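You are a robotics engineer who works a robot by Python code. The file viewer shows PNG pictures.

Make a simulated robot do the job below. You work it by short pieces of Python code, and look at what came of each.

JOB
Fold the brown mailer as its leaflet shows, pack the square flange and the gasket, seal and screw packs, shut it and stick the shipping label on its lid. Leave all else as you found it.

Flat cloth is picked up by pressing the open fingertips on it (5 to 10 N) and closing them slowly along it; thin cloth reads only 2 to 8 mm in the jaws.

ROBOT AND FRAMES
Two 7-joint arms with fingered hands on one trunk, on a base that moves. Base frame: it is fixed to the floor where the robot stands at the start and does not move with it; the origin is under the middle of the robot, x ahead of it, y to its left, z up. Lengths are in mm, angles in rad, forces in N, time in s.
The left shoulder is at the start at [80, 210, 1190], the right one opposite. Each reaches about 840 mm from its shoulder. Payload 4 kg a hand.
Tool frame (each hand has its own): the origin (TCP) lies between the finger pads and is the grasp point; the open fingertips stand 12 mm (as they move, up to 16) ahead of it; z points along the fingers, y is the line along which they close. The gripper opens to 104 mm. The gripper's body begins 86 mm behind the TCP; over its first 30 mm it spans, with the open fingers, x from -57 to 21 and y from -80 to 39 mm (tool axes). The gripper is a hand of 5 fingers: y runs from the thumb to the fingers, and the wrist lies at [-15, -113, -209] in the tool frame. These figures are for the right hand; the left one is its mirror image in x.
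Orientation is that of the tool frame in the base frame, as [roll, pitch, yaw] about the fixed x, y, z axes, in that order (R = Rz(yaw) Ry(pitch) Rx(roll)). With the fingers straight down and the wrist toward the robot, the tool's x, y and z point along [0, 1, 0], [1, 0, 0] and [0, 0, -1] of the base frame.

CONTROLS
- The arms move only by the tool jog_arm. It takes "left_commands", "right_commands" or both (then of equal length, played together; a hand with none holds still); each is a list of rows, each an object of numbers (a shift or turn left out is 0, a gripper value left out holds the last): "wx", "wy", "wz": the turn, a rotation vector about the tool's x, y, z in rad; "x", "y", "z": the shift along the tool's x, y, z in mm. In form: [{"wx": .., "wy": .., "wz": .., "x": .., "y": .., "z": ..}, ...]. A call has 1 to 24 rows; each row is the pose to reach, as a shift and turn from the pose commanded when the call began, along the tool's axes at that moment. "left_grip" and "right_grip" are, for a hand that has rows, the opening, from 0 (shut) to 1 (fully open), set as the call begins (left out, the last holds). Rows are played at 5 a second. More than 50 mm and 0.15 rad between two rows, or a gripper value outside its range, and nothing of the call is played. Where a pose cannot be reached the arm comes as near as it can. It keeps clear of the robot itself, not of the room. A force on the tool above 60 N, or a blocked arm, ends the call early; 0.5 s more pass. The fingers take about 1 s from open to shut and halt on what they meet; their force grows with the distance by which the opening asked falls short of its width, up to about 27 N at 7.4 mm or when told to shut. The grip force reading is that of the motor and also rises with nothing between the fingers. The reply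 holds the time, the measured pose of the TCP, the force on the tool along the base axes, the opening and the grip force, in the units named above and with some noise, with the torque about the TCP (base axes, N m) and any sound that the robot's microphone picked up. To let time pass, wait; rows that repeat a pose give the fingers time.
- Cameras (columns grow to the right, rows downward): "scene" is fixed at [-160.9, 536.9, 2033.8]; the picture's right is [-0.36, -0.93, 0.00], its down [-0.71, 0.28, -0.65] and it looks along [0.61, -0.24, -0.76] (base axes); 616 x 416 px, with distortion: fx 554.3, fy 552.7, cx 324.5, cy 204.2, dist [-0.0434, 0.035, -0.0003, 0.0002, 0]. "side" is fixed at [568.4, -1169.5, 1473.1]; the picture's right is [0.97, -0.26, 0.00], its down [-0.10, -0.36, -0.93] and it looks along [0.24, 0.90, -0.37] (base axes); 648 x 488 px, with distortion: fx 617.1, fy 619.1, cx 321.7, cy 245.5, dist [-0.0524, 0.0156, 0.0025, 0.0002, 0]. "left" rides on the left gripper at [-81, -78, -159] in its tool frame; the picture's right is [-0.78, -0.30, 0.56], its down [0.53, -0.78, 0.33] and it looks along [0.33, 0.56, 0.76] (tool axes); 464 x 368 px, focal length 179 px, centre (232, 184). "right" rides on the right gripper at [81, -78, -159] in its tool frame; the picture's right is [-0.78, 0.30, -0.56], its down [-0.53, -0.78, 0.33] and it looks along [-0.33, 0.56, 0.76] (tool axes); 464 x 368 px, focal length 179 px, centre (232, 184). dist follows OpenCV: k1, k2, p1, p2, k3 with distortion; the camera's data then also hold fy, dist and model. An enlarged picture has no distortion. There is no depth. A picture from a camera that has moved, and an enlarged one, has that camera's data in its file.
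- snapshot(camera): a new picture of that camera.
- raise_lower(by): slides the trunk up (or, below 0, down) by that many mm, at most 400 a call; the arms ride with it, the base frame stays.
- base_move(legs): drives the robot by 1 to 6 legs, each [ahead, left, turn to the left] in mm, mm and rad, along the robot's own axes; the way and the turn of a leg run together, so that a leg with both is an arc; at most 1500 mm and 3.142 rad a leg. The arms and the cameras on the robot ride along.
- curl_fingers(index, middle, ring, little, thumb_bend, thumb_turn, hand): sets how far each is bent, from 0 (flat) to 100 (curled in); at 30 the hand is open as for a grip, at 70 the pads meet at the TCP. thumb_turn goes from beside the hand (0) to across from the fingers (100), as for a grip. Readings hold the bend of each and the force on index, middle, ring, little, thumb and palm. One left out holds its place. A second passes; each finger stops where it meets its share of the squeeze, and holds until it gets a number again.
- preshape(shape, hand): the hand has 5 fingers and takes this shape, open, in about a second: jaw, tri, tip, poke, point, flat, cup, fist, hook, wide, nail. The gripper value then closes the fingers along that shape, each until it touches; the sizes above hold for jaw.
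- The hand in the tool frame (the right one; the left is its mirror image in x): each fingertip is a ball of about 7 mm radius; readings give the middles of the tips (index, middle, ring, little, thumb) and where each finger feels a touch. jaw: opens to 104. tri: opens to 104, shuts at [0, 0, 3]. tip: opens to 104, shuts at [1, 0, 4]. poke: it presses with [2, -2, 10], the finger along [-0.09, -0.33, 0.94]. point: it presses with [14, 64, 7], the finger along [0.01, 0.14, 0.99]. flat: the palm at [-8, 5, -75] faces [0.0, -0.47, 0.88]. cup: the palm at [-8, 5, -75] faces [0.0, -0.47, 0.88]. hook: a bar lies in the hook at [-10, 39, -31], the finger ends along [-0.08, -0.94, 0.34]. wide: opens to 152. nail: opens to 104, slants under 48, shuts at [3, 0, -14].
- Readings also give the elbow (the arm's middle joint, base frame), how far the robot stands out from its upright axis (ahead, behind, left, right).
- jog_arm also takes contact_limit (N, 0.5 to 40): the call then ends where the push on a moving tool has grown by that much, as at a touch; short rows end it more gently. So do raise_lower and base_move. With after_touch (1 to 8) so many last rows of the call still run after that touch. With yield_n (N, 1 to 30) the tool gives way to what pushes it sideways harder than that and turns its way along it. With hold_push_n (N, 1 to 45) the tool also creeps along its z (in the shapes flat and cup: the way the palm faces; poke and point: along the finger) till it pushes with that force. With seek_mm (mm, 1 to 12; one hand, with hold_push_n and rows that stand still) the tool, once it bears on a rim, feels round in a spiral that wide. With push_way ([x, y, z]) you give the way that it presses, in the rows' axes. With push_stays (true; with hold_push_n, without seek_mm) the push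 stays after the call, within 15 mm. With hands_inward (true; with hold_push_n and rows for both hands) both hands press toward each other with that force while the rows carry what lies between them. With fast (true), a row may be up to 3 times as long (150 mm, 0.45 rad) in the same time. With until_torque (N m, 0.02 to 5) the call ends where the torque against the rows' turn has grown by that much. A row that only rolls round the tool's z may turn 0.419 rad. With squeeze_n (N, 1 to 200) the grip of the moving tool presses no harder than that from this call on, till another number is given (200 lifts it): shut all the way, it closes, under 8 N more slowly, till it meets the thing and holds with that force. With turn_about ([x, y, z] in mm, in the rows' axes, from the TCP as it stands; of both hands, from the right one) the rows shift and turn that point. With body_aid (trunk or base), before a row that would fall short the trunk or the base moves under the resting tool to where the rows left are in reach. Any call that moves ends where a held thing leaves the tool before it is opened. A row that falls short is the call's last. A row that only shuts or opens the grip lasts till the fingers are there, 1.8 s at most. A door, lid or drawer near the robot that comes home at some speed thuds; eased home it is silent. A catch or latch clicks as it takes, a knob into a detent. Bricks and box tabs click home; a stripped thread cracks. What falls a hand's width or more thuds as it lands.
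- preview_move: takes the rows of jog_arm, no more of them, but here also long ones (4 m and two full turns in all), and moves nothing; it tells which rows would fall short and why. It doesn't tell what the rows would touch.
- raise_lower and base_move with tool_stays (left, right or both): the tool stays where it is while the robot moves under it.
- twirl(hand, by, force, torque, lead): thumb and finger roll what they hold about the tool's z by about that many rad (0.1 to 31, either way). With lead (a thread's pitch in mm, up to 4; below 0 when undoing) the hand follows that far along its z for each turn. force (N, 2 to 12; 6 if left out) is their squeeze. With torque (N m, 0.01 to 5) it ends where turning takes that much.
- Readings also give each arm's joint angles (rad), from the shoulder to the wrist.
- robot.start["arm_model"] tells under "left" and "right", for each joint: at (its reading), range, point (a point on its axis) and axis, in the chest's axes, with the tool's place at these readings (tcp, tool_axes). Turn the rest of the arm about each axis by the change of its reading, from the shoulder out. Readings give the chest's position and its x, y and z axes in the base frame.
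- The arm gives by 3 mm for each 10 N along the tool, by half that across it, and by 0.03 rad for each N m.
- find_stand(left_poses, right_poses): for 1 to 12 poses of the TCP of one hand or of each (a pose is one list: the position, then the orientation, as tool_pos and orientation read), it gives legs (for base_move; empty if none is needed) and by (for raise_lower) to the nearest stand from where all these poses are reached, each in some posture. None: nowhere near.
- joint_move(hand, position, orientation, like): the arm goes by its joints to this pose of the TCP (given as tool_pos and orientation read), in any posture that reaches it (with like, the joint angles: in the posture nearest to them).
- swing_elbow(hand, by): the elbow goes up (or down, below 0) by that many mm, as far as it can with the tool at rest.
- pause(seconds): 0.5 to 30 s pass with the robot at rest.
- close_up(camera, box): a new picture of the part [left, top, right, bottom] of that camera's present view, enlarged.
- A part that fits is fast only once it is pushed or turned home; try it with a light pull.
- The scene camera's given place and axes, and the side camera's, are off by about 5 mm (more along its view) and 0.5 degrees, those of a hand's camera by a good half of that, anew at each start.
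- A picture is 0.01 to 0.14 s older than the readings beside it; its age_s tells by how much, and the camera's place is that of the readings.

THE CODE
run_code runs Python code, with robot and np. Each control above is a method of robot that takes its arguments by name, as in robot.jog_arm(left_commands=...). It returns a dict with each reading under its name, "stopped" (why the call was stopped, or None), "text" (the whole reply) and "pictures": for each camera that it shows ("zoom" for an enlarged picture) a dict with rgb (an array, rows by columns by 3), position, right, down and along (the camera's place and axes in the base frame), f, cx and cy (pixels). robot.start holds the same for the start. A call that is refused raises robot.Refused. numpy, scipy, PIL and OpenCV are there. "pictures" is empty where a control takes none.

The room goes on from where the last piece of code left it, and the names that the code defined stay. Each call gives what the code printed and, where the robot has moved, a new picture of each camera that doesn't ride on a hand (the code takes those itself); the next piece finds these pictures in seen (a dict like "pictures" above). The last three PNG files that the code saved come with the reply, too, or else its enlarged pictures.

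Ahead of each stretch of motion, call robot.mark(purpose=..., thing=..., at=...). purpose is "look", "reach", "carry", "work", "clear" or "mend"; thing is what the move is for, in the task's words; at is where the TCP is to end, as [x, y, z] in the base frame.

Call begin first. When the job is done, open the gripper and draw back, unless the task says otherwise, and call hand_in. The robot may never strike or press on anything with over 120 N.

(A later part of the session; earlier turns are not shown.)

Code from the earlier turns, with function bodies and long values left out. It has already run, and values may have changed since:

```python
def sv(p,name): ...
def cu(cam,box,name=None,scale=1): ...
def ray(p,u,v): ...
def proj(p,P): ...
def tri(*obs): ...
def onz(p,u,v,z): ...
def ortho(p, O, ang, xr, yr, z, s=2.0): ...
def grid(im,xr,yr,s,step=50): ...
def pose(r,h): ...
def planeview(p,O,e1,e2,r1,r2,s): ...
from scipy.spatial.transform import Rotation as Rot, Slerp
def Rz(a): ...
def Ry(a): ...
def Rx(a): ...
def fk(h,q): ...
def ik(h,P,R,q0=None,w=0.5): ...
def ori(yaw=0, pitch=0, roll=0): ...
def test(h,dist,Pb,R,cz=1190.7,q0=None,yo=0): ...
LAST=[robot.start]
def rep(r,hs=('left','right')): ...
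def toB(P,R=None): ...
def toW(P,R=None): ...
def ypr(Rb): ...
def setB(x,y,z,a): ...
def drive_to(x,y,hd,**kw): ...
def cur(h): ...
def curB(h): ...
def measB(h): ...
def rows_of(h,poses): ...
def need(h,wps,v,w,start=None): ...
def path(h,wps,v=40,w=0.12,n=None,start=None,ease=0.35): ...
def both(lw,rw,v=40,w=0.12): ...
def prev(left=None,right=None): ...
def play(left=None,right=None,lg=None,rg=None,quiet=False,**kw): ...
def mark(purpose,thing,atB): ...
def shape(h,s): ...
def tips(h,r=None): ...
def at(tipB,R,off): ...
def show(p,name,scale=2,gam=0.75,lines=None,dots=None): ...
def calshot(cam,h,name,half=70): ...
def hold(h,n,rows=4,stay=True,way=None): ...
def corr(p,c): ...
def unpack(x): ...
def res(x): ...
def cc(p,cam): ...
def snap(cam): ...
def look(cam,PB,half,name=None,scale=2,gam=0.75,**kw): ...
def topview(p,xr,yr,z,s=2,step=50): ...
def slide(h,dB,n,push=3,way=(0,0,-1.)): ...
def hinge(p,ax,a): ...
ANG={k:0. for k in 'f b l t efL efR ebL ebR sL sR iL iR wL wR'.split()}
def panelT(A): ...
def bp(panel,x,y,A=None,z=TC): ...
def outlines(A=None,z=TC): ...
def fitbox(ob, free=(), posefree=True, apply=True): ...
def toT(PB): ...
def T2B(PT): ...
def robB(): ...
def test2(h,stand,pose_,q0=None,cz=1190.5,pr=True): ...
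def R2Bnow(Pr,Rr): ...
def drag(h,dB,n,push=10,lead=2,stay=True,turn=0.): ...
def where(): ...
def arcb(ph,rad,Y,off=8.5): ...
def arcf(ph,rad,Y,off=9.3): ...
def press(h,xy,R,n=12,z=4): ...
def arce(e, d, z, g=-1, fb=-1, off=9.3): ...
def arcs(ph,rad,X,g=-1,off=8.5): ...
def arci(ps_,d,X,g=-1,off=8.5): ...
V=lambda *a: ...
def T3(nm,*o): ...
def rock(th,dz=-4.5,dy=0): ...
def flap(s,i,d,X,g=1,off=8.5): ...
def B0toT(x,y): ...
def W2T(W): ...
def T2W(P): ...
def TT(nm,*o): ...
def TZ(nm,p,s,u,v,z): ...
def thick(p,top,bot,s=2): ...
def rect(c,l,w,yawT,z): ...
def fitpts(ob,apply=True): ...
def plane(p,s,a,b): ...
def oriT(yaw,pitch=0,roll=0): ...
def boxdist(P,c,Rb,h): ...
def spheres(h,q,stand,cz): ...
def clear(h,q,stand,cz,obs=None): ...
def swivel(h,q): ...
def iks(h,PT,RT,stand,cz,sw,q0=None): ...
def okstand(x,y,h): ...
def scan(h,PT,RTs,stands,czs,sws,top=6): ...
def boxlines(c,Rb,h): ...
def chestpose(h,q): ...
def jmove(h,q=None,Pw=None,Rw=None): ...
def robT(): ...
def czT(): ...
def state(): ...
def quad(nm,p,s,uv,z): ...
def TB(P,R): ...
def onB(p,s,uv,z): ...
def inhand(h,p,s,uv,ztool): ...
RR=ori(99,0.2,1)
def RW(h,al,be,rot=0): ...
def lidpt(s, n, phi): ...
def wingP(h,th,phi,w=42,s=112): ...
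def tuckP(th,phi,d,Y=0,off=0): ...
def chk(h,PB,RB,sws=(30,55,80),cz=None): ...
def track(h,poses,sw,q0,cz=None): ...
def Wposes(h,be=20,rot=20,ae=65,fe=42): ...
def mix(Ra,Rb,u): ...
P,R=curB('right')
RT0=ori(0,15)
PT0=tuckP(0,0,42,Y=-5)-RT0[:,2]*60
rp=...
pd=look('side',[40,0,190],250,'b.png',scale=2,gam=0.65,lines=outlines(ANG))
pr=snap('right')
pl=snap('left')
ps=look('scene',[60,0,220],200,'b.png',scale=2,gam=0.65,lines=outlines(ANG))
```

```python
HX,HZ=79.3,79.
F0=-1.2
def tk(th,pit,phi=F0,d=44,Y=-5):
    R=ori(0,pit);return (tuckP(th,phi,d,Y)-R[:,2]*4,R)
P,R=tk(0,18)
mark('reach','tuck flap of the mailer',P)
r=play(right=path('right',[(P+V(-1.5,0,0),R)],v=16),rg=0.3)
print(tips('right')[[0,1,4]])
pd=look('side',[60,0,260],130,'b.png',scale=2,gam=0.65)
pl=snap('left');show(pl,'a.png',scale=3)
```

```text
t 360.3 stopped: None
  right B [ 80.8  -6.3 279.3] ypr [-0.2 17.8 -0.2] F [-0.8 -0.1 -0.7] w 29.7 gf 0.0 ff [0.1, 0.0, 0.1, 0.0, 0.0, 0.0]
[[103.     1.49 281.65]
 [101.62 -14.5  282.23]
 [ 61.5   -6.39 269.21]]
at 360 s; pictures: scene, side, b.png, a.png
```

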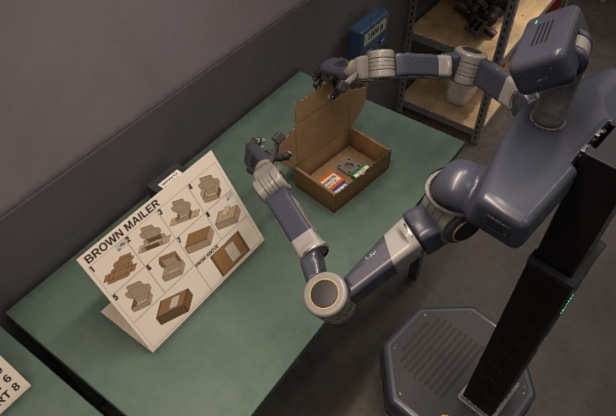

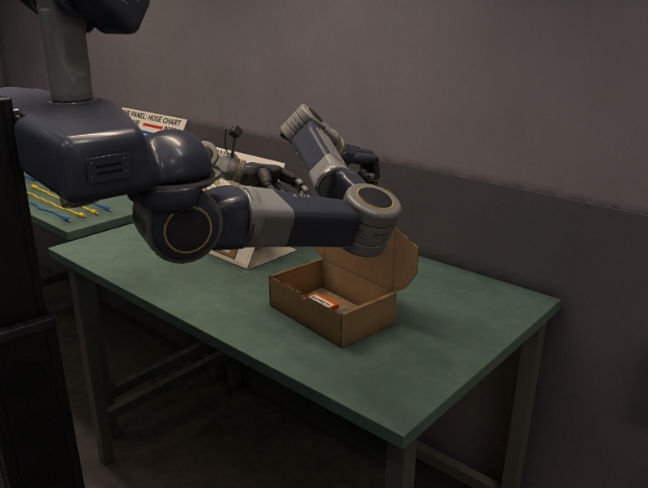

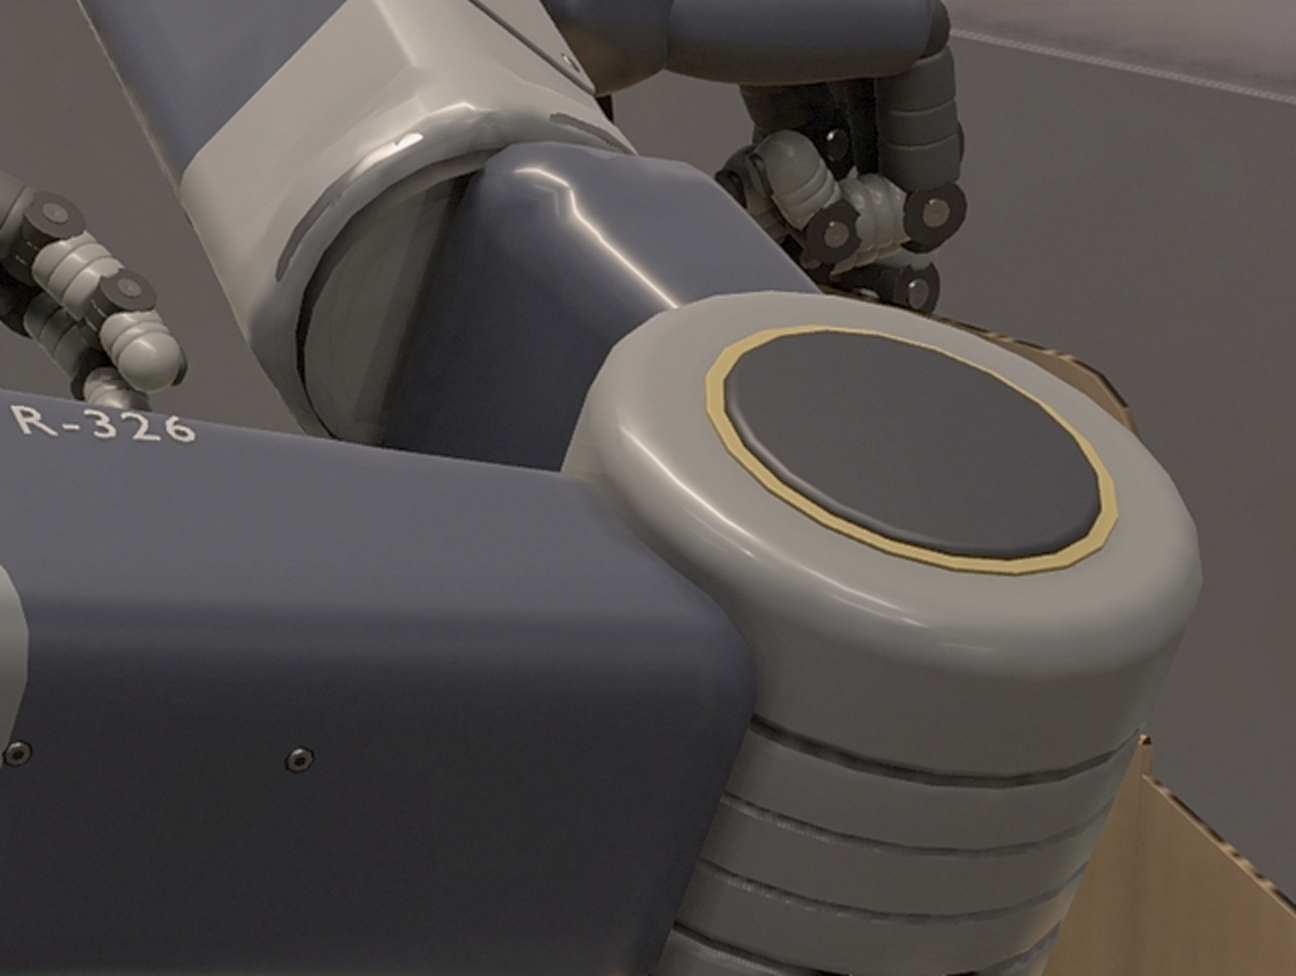

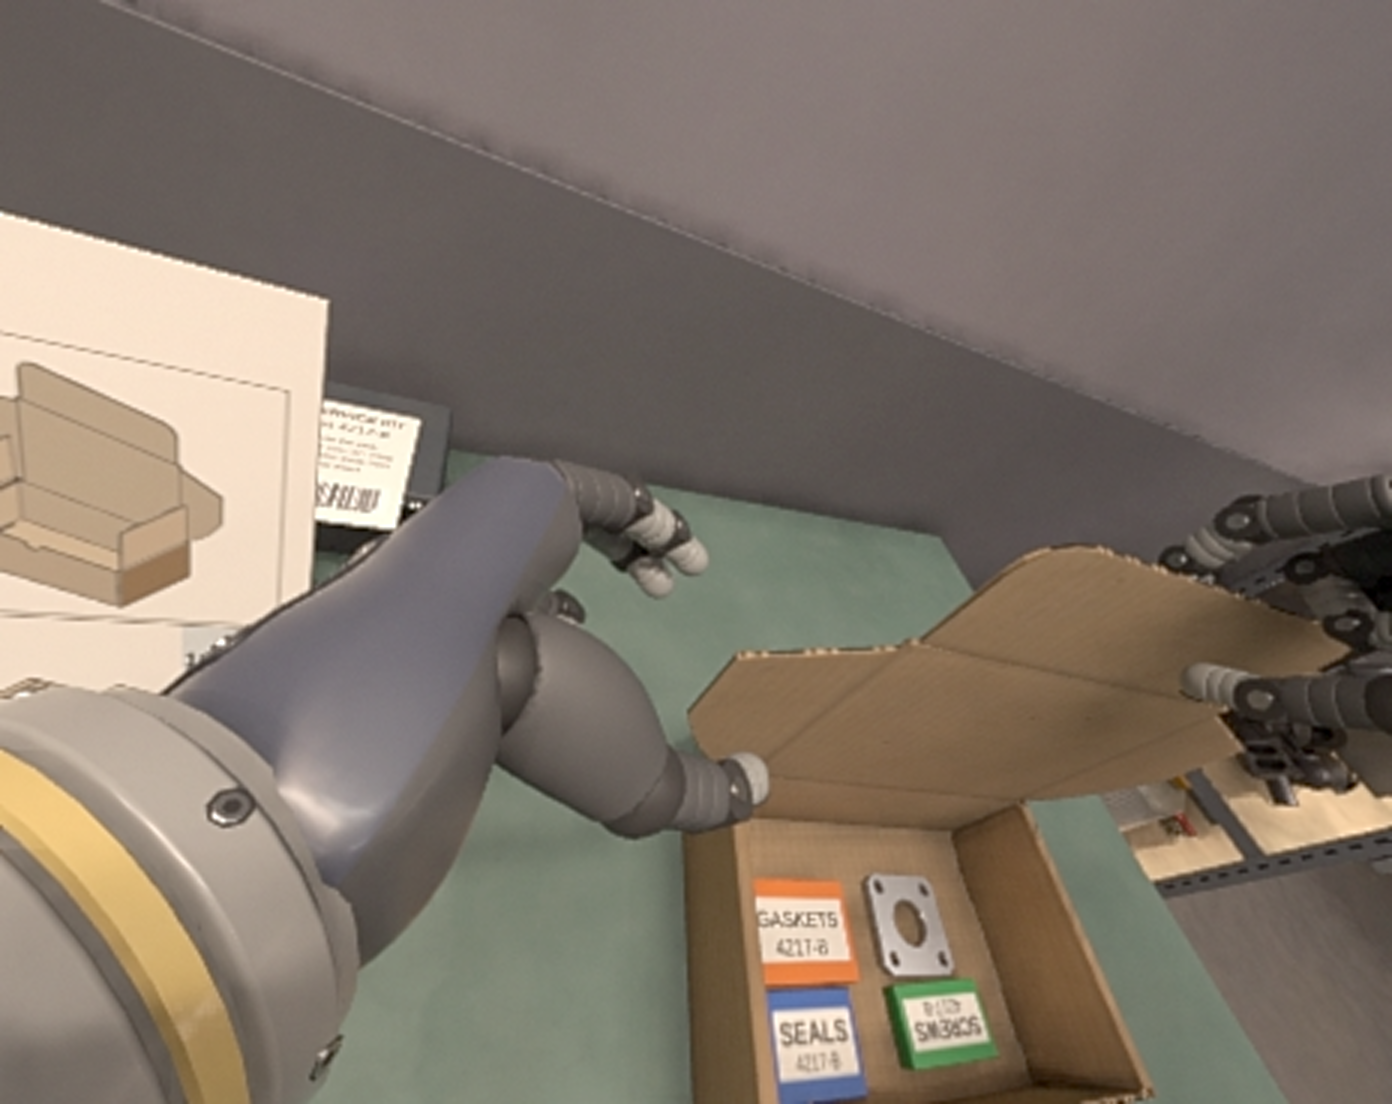

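```python
P,R=curB('right')
r=play(right=[(P,R)]*4,rg=0.0,squeeze_n=22)
print(tips('right')[[0,1,4]])
mark('work','tuck flap of the mailer',tk(104,80)[0])
off=V(-1.5,0,0)
TH=[2,6,12,19,27,35,43,50,56];PI=[24,31,38,44,50,55,60,63,65]
rp=[(tk(t,p)[0]+off+V(0,0,-min(1.5,t/8)),tk(t,p)[1]) for t,p in zip(TH,PI)]
prev(right=rp)
r=play(right=rp)
print(tips('right')[[0,1,4]],r['right_torque'])
pl=snap('left');show(pl,'a.png',scale=3)
ps=look('scene',[40,0,170],230,'b.png',scale=2,gam=0.65,lines=outlines(dict(ANG,t=56)))
```

```text
t 363.6 stopped: None
  right B [ 82.6  -5.4 280.6] ypr [-0.1 17.6 -0.5] F [-0.6  0.4 -0.5] w 0.5 gf 21.9 ff [8.9, 10.6, 0.0, 0.1, 19.6, 0.0]
[[ 87.5    3.87 279.44]
 [ 86.68 -14.94 277.99]
 [ 75.66  -5.01 276.4 ]]
preview: every row is in reach
right fingertips at the last pose, as now bent (base frame): [[956.0, 69.0, 1061.0], [964.0, 53.0, 1061.0], [911.0, 10.0, 1082.0], [911.0, -3.0, 1084.0], [954.0, 58.0, 1051.0]]
t 365.9 stopped: None
  right B [ 40.2  -6.1 266.6] ypr [-0.  65.4 -0. ] F [-3.2 -1.4 11. ] w 1.2 gf 22.5 ff [9.9, 13.6, 0.0, 0.0, 18.4, 0.0]
[[ 45.59   0.66 271.93]
 [ 45.58 -15.24 269.73]
 [ 38.79  -7.74 261.41]] [-0.09, 0.03, 0.0]
at 366 s; pictures: scene, side, a.png, b.png
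```

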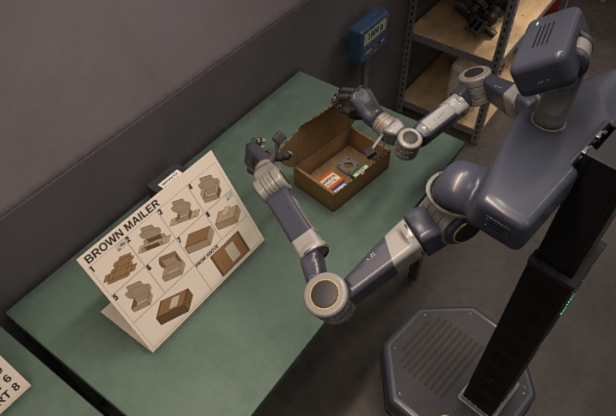

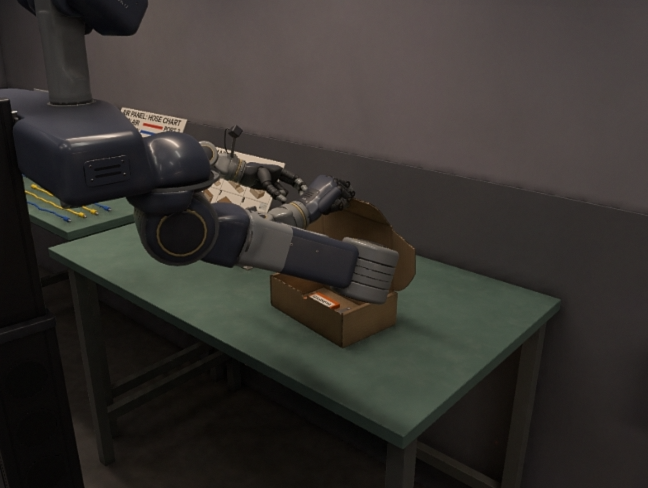

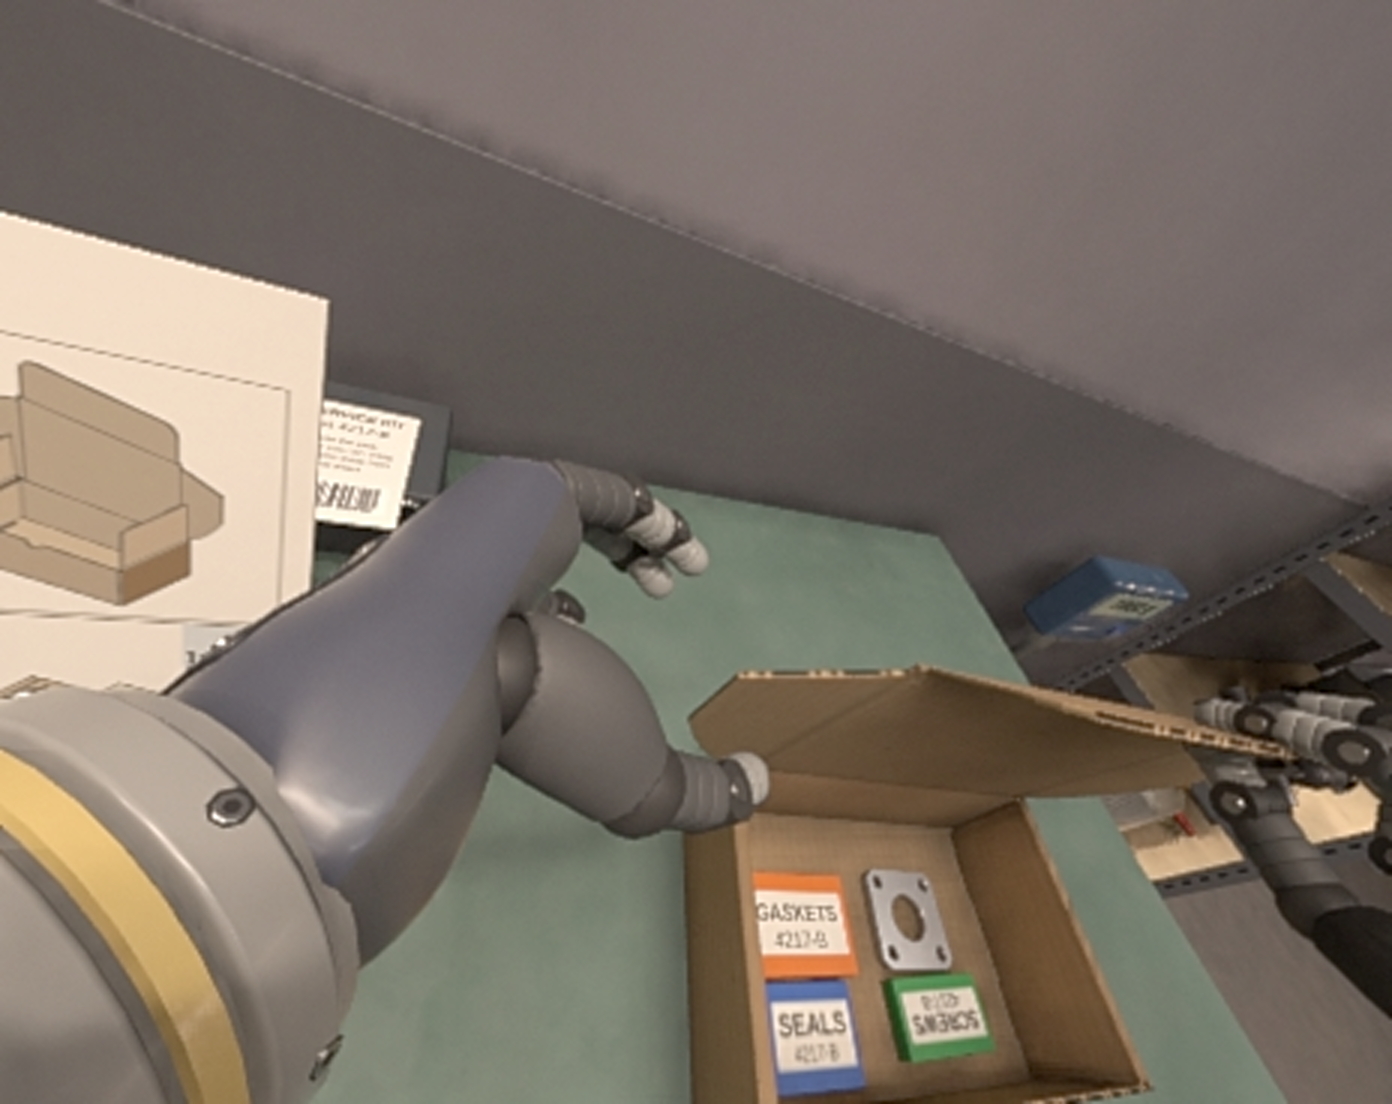

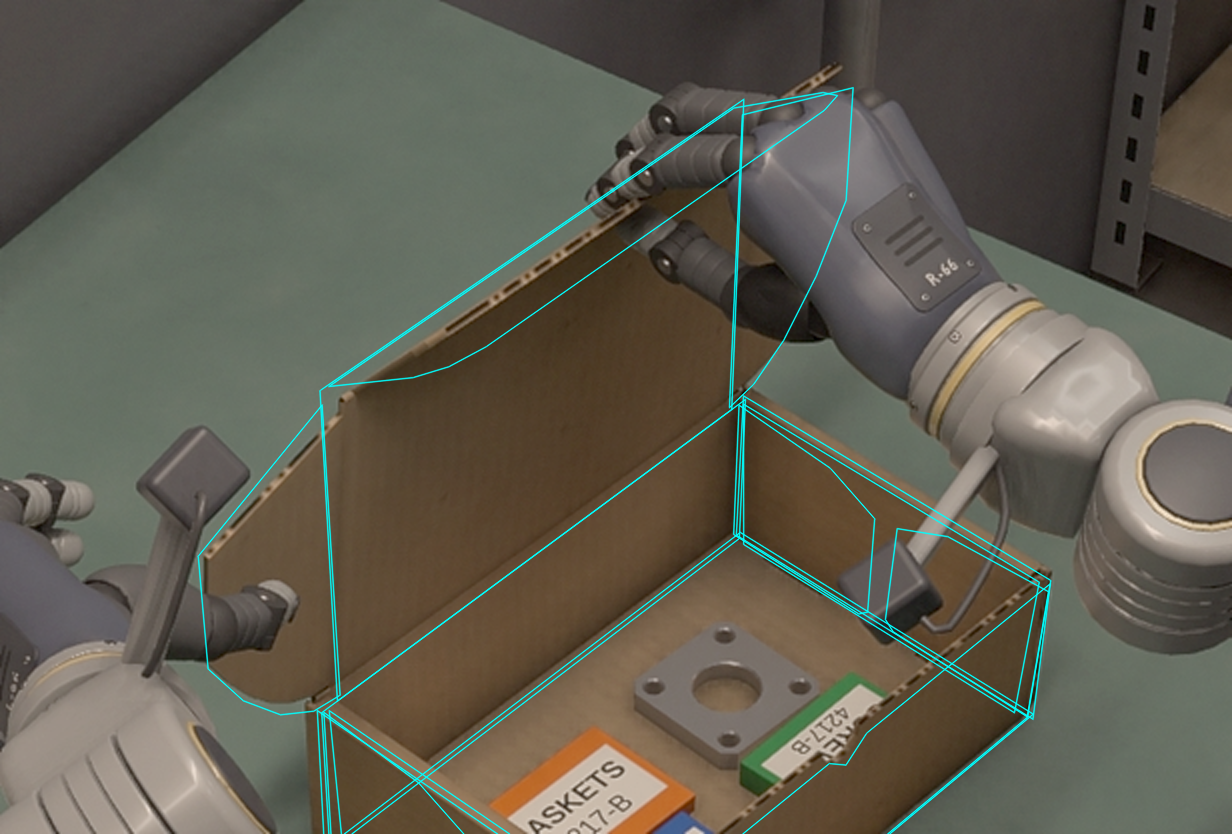

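```python
TH=[63,70,77,84,91,97,102,105];PI=[68,71,74,77,79,81,82,83]
rp=[(tk(t,p)[0]+V(min(2,-1.5+(i+1)*0.8),0,-2.5),tk(t,p)[1]) for i,(t,p) in enumerate(zip(TH,PI))]
prev(right=rp)
r=play(right=rp,squeeze_n=17)
print(tips('right')[[0,1,4]],r['right_torque'])
pl=snap('left');show(pl,'a.png',scale=3)
ps=look('scene',[40,0,170],230,'b.png',scale=2,gam=0.65,lines=outlines(dict(ANG,t=100)))
pd=look('side',[40,0,170],200,'c.png',scale=2,gam=0.65)
```

```text
preview: every row is in reach
right fingertips at the last pose, as now bent (base frame): [[953.0, 65.0, 1027.0], [960.0, 51.0, 1026.0], [904.0, 7.0, 1025.0], [904.0, -7.0, 1024.0], [953.0, 56.0, 1015.0]]
t 368.0 stopped: None
  right B [ 38.5  -7.2 227.4] ypr [ 1.2 84.  -1.1] F [-1.5 -3.4  9.1] w 0.2 gf 17.3 ff [6.5, 15.4, 0.0, 0.1, 13.6, 0.0]
[[ 41.13   1.41 232.03]
 [ 42.69 -14.38 232.2 ]
 [ 39.7   -6.02 218.22]] [0.04, -0.18, -0.1]
at 368 s; pictures: scene, side, a.png, b.png, c.png
```

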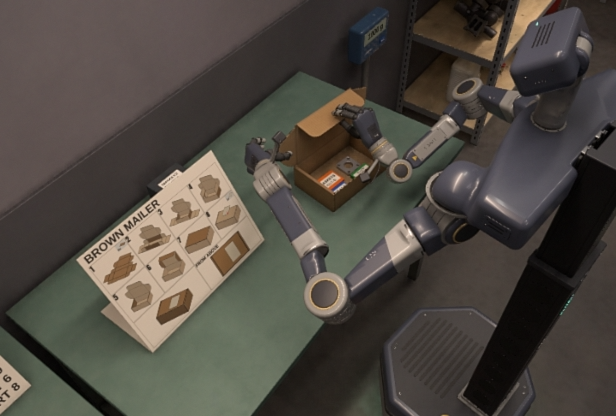

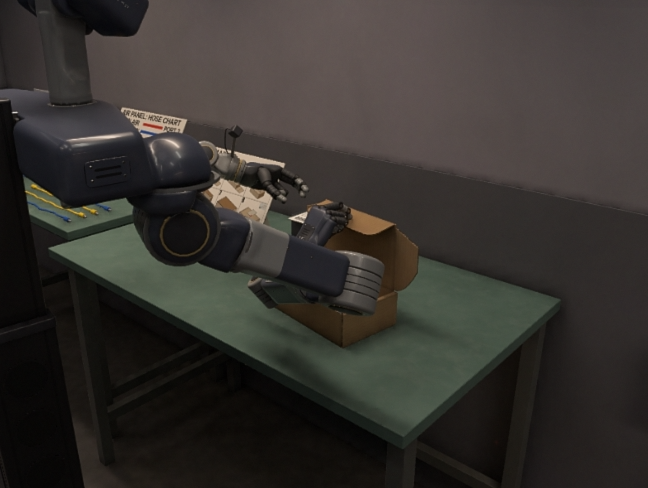

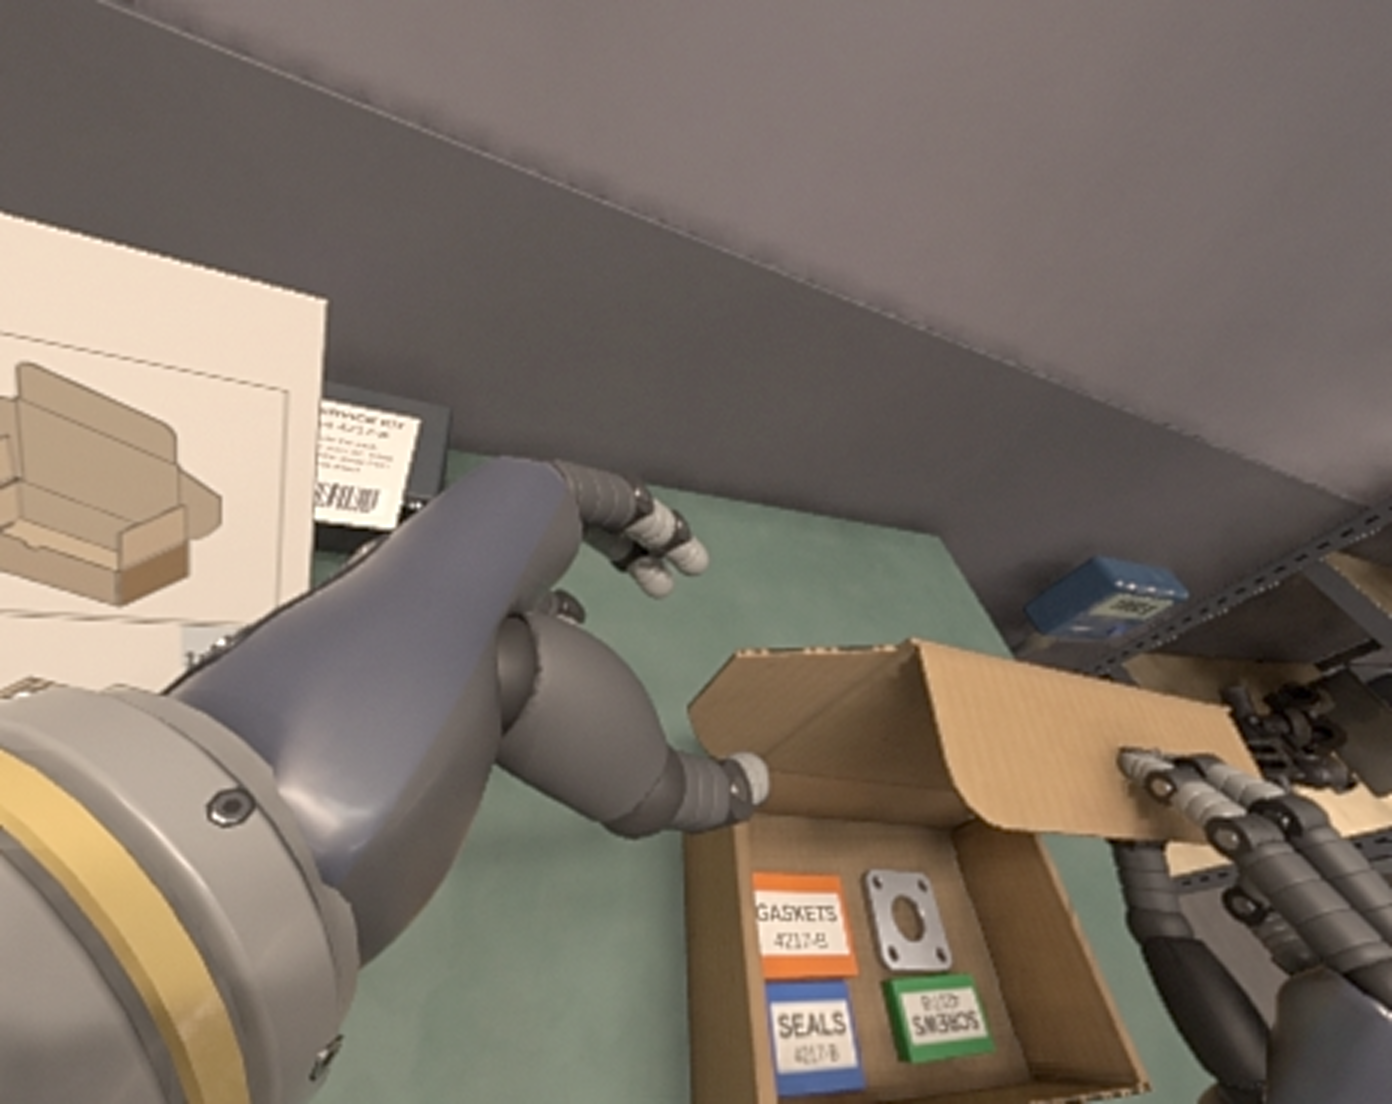

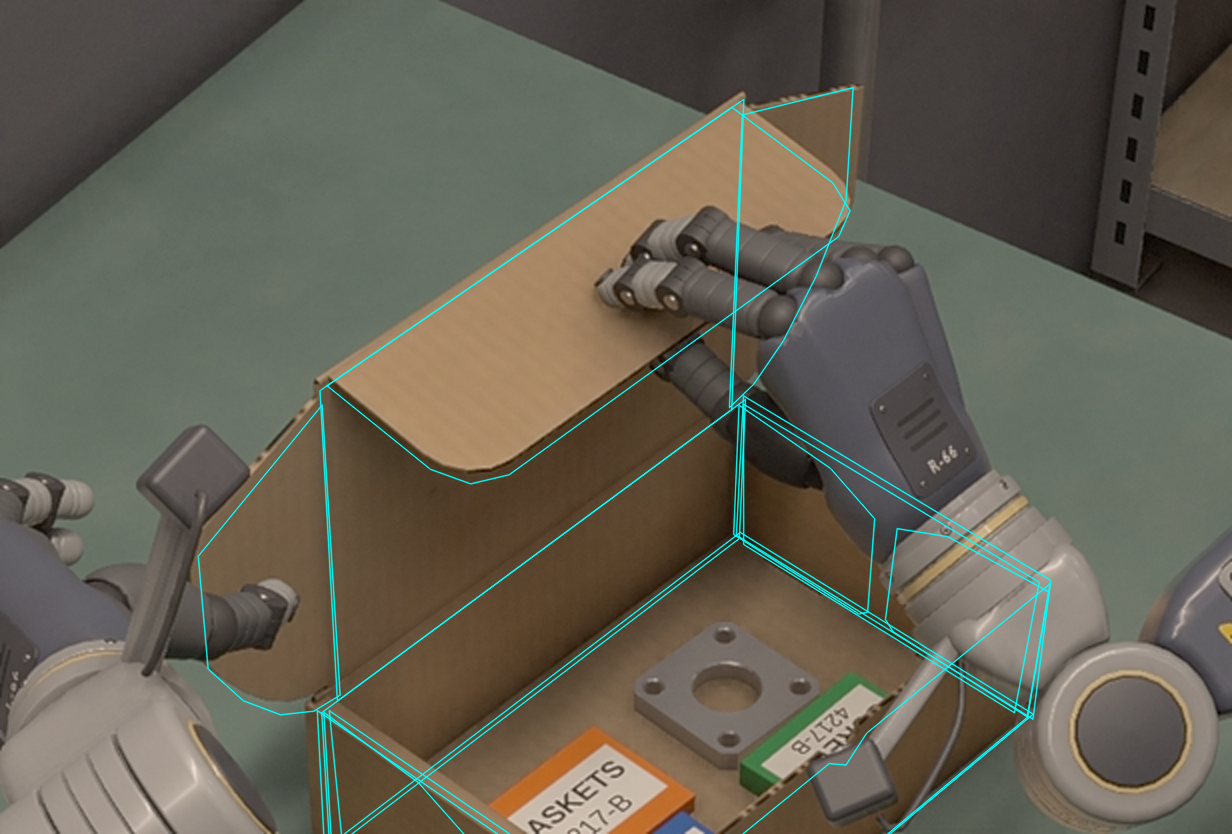

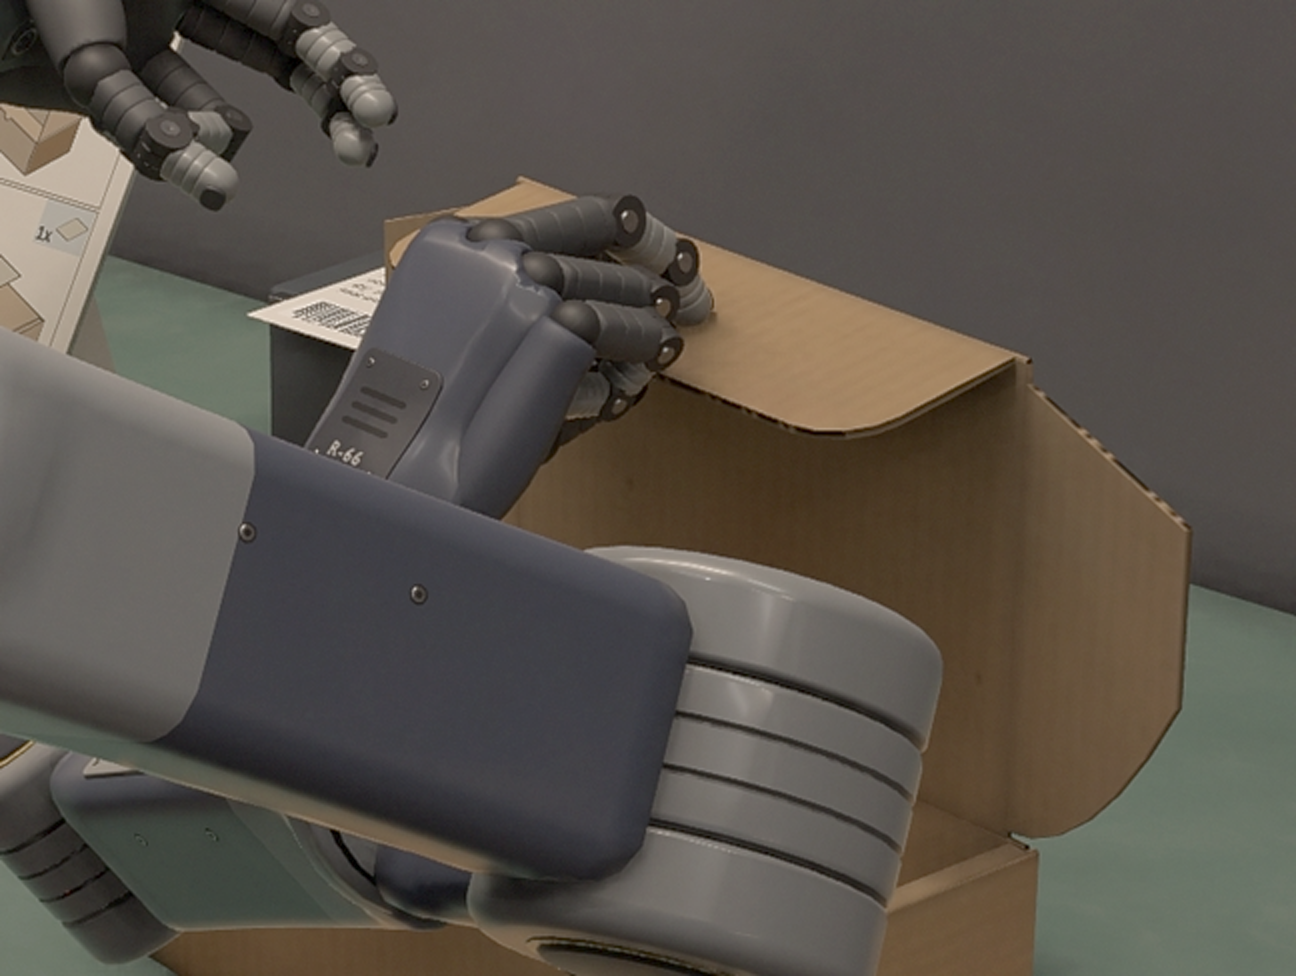

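```python
R15r=RW('right',15,30);PREr=wingP('right',0,F0)+V(2.5,-1,0)-R15r[:,2]*66
P,R=curB('right');print(P,PREr)
Ra=ori(0,74)
rp=path('right',[(V(39,-6,236),ori(0,79)),(V(38,-6,247),Ra)],n=3,ease=0)
rp+=path('right',[(V(-22,-14,264),ori(3,72)),(V(-28,-120,255),mix(Ra,R15r,0.42)),(V(12,-215,230),mix(Ra,R15r,0.8)),(PREr,R15r)],n=20,start=rp[-1],ease=0.15)
prev(right=rp);print(max(Rot.from_matrix(a[1].T@b[1]).magnitude() for a,b in zip(rp,rp[1:])),max(np.linalg.norm(a[0]-b[0]) for a,b in zip(rp,rp[1:])))
for a in rp: print(a[0].round(0),'tip',(a[0]+a[1]@V(0,30,11)).round(0),'thumb',(a[0]+a[1]@V(0,-30,11)).round(0),'wrist',(a[0]+a[1]@V(-15,-113,-209)).round(0))
```

```text
[ 37.85  -5.   221.46] [  69.35 -211.81  223.98]
preview: every row is in reach
right fingertips at the last pose, as now bent (base frame): [[1073.0, -109.0, 1029.0], [1074.0, -116.0, 1016.0], [1077.0, -185.0, 1035.0], [1078.0, -196.0, 1028.0], [1060.0, -116.0, 1024.0]]
0.0897742882653358 31.598739542527326
[ 39.  -6. 233.] tip [ 55.  -6. 261.] thumb [ 45.  -6. 202.] wrist [-187.  -21.  158.]
[ 39.  -6. 241.] tip [ 56.  -6. 268.] thumb [ 43.  -6. 209.] wrist [-190.  -21.  178.]
[ 38.  -6. 247.] tip [ 57.  -6. 273.] thumb [ 40.  -6. 215.] wrist [-194.  -21.  196.]
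[  8.  -8. 256.] tip [ 27.  -7. 281.] thumb [ 10.  -8. 224.] wrist [-225.  -28.  208.]
[-17. -12. 263.] tip [  2. -11. 288.] thumb [-16. -12. 231.] wrist [-250.  -36.  218.]
[-23. -17. 264.] tip [ -3. -17. 289.] thumb [-23. -16. 232.] wrist [-256.  -45.  227.]
[-24. -27. 263.] tip [ -3. -27. 287.] thumb [-26. -24. 232.] wrist [-259.  -57.  237.]
[-26. -40. 263.] tip [ -3. -42. 285.] thumb [-29. -36. 231.] wrist [-261.  -74.  248.]
[-27. -57. 261.] tip [ -2. -59. 282.] thumb [-32. -51. 230.] wrist [-262.  -95.  258.]
[-27. -75. 260.] tip [ -2. -78. 279.] thumb [-35. -67. 230.] wrist [-261. -118.  268.]
[-28. -94. 258.] tip [ -1. -98. 275.] thumb [-37. -84. 229.] wrist [-260. -142.  277.]
[ -28. -112.  256.] tip [  -0. -116.  271.] thumb [ -39. -101.  228.] wrist [-258. -166.  286.]
[ -28. -128.  254.] tip [   1. -133.  267.] thumb [ -41. -115.  228.] wrist [-254. -190.  294.]
[ -25. -147.  250.] tip [   5. -151.  262.] thumb [ -40. -133.  226.] wrist [-247. -217.  301.]
[ -20. -166.  246.] tip [  10. -170.  255.] thumb [ -37. -151.  223.] wrist [-237. -246.  305.]
[ -14. -185.  241.] tip [  17. -188.  249.] thumb [ -32. -169.  221.] wrist [-224. -274.  308.]
[  -6. -200.  237.] tip [  25. -203.  242.] thumb [ -26. -184.  218.] wrist [-210. -299.  310.]
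[   3. -211.  233.] tip [  34. -213.  236.] thumb [ -19. -194.  217.] wrist [-194. -319.  312.]
[  11. -215.  230.] tip [  43. -217.  231.] thumb [ -11. -198.  216.] wrist [-178. -333.  314.]
[  22. -215.  228.] tip [  54. -216.  228.] thumb [  -2. -198.  216.] wrist [-159. -342.  315.]
[  37. -215.  226.] tip [  68. -215.  224.] thumb [  12. -197.  217.] wrist [-137. -351.  316.]
[  53. -214.  225.] tip [  84. -213.  221.] thumb [  27. -196.  217.] wrist [-113. -358.  316.]
[  69. -212.  224.] tip [ 101. -210.  218.] thumb [  43. -195.  218.] wrist [ -89. -365.  315.]
at 368 s; pictures: scene, side
```

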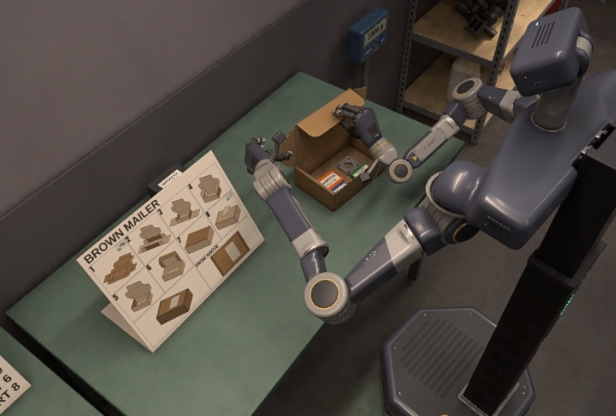

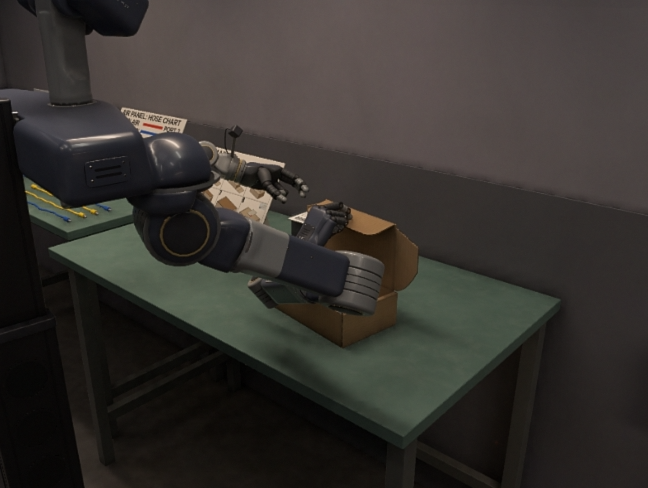

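```python
rp=path('right',[(V(39,-6,236),ori(0,79)),(V(38,-6,247),Ra)],n=3,ease=0)
rp+=path('right',[(V(-28,-16,264),ori(3,72)),(V(-33,-120,255),mix(Ra,R15r,0.42)),(V(12,-216,230),mix(Ra,R15r,0.8)),(PREr,R15r)],n=16,start=rp[-1],ease=0.15)
mark('reach','right wing of the mailer lid',PREr)
r=play(right=rp,rg=0.45,squeeze_n=200);state()
print(LAST[0]['left_joint angles'],LAST[0]['right_joint angles'],toB(np.array(LAST[0]['left_elbow'])),toB(np.array(LAST[0]['right_elbow'])))
pl=snap('left');show(pl,'a.png',scale=3)
pr=snap('right');show(pr,'b.png',scale=3)
ps=look('scene',[20,0,140],260,'c.png',scale=2,gam=0.65)
```

```text
t 373.0 stopped: None
  right B [  70.5 -211.5  223.1] ypr [-15.3  -0.   59.6] F [-0.5  0.8 -0.1] w 46.5 gf 0.1 ff [0.0, 0.1, 0.0, 0.1, 0.0, 0.1]
stand [-308.   445.6   -8.2] cz 396
  left T [328.9 565.3 226.2] yprT [  6.9  -0.1 -59.7] sw 67 {'leaf/hand': 44}
  right T [277.1 149.  223.1] yprT [-23.2  -0.   59.6] sw 117 {}
[1.164, 1.162, -1.415, 1.52, 1.625, -0.606, 0.716] [1.033, 1.731, -2.051, 1.478, 0.356, 0.222, 2.573] [-377.08  468.65  275.4 ] [-335.1  -473.52  455.  ]
at 373 s; pictures: scene, side, a.png, b.png, c.png
```

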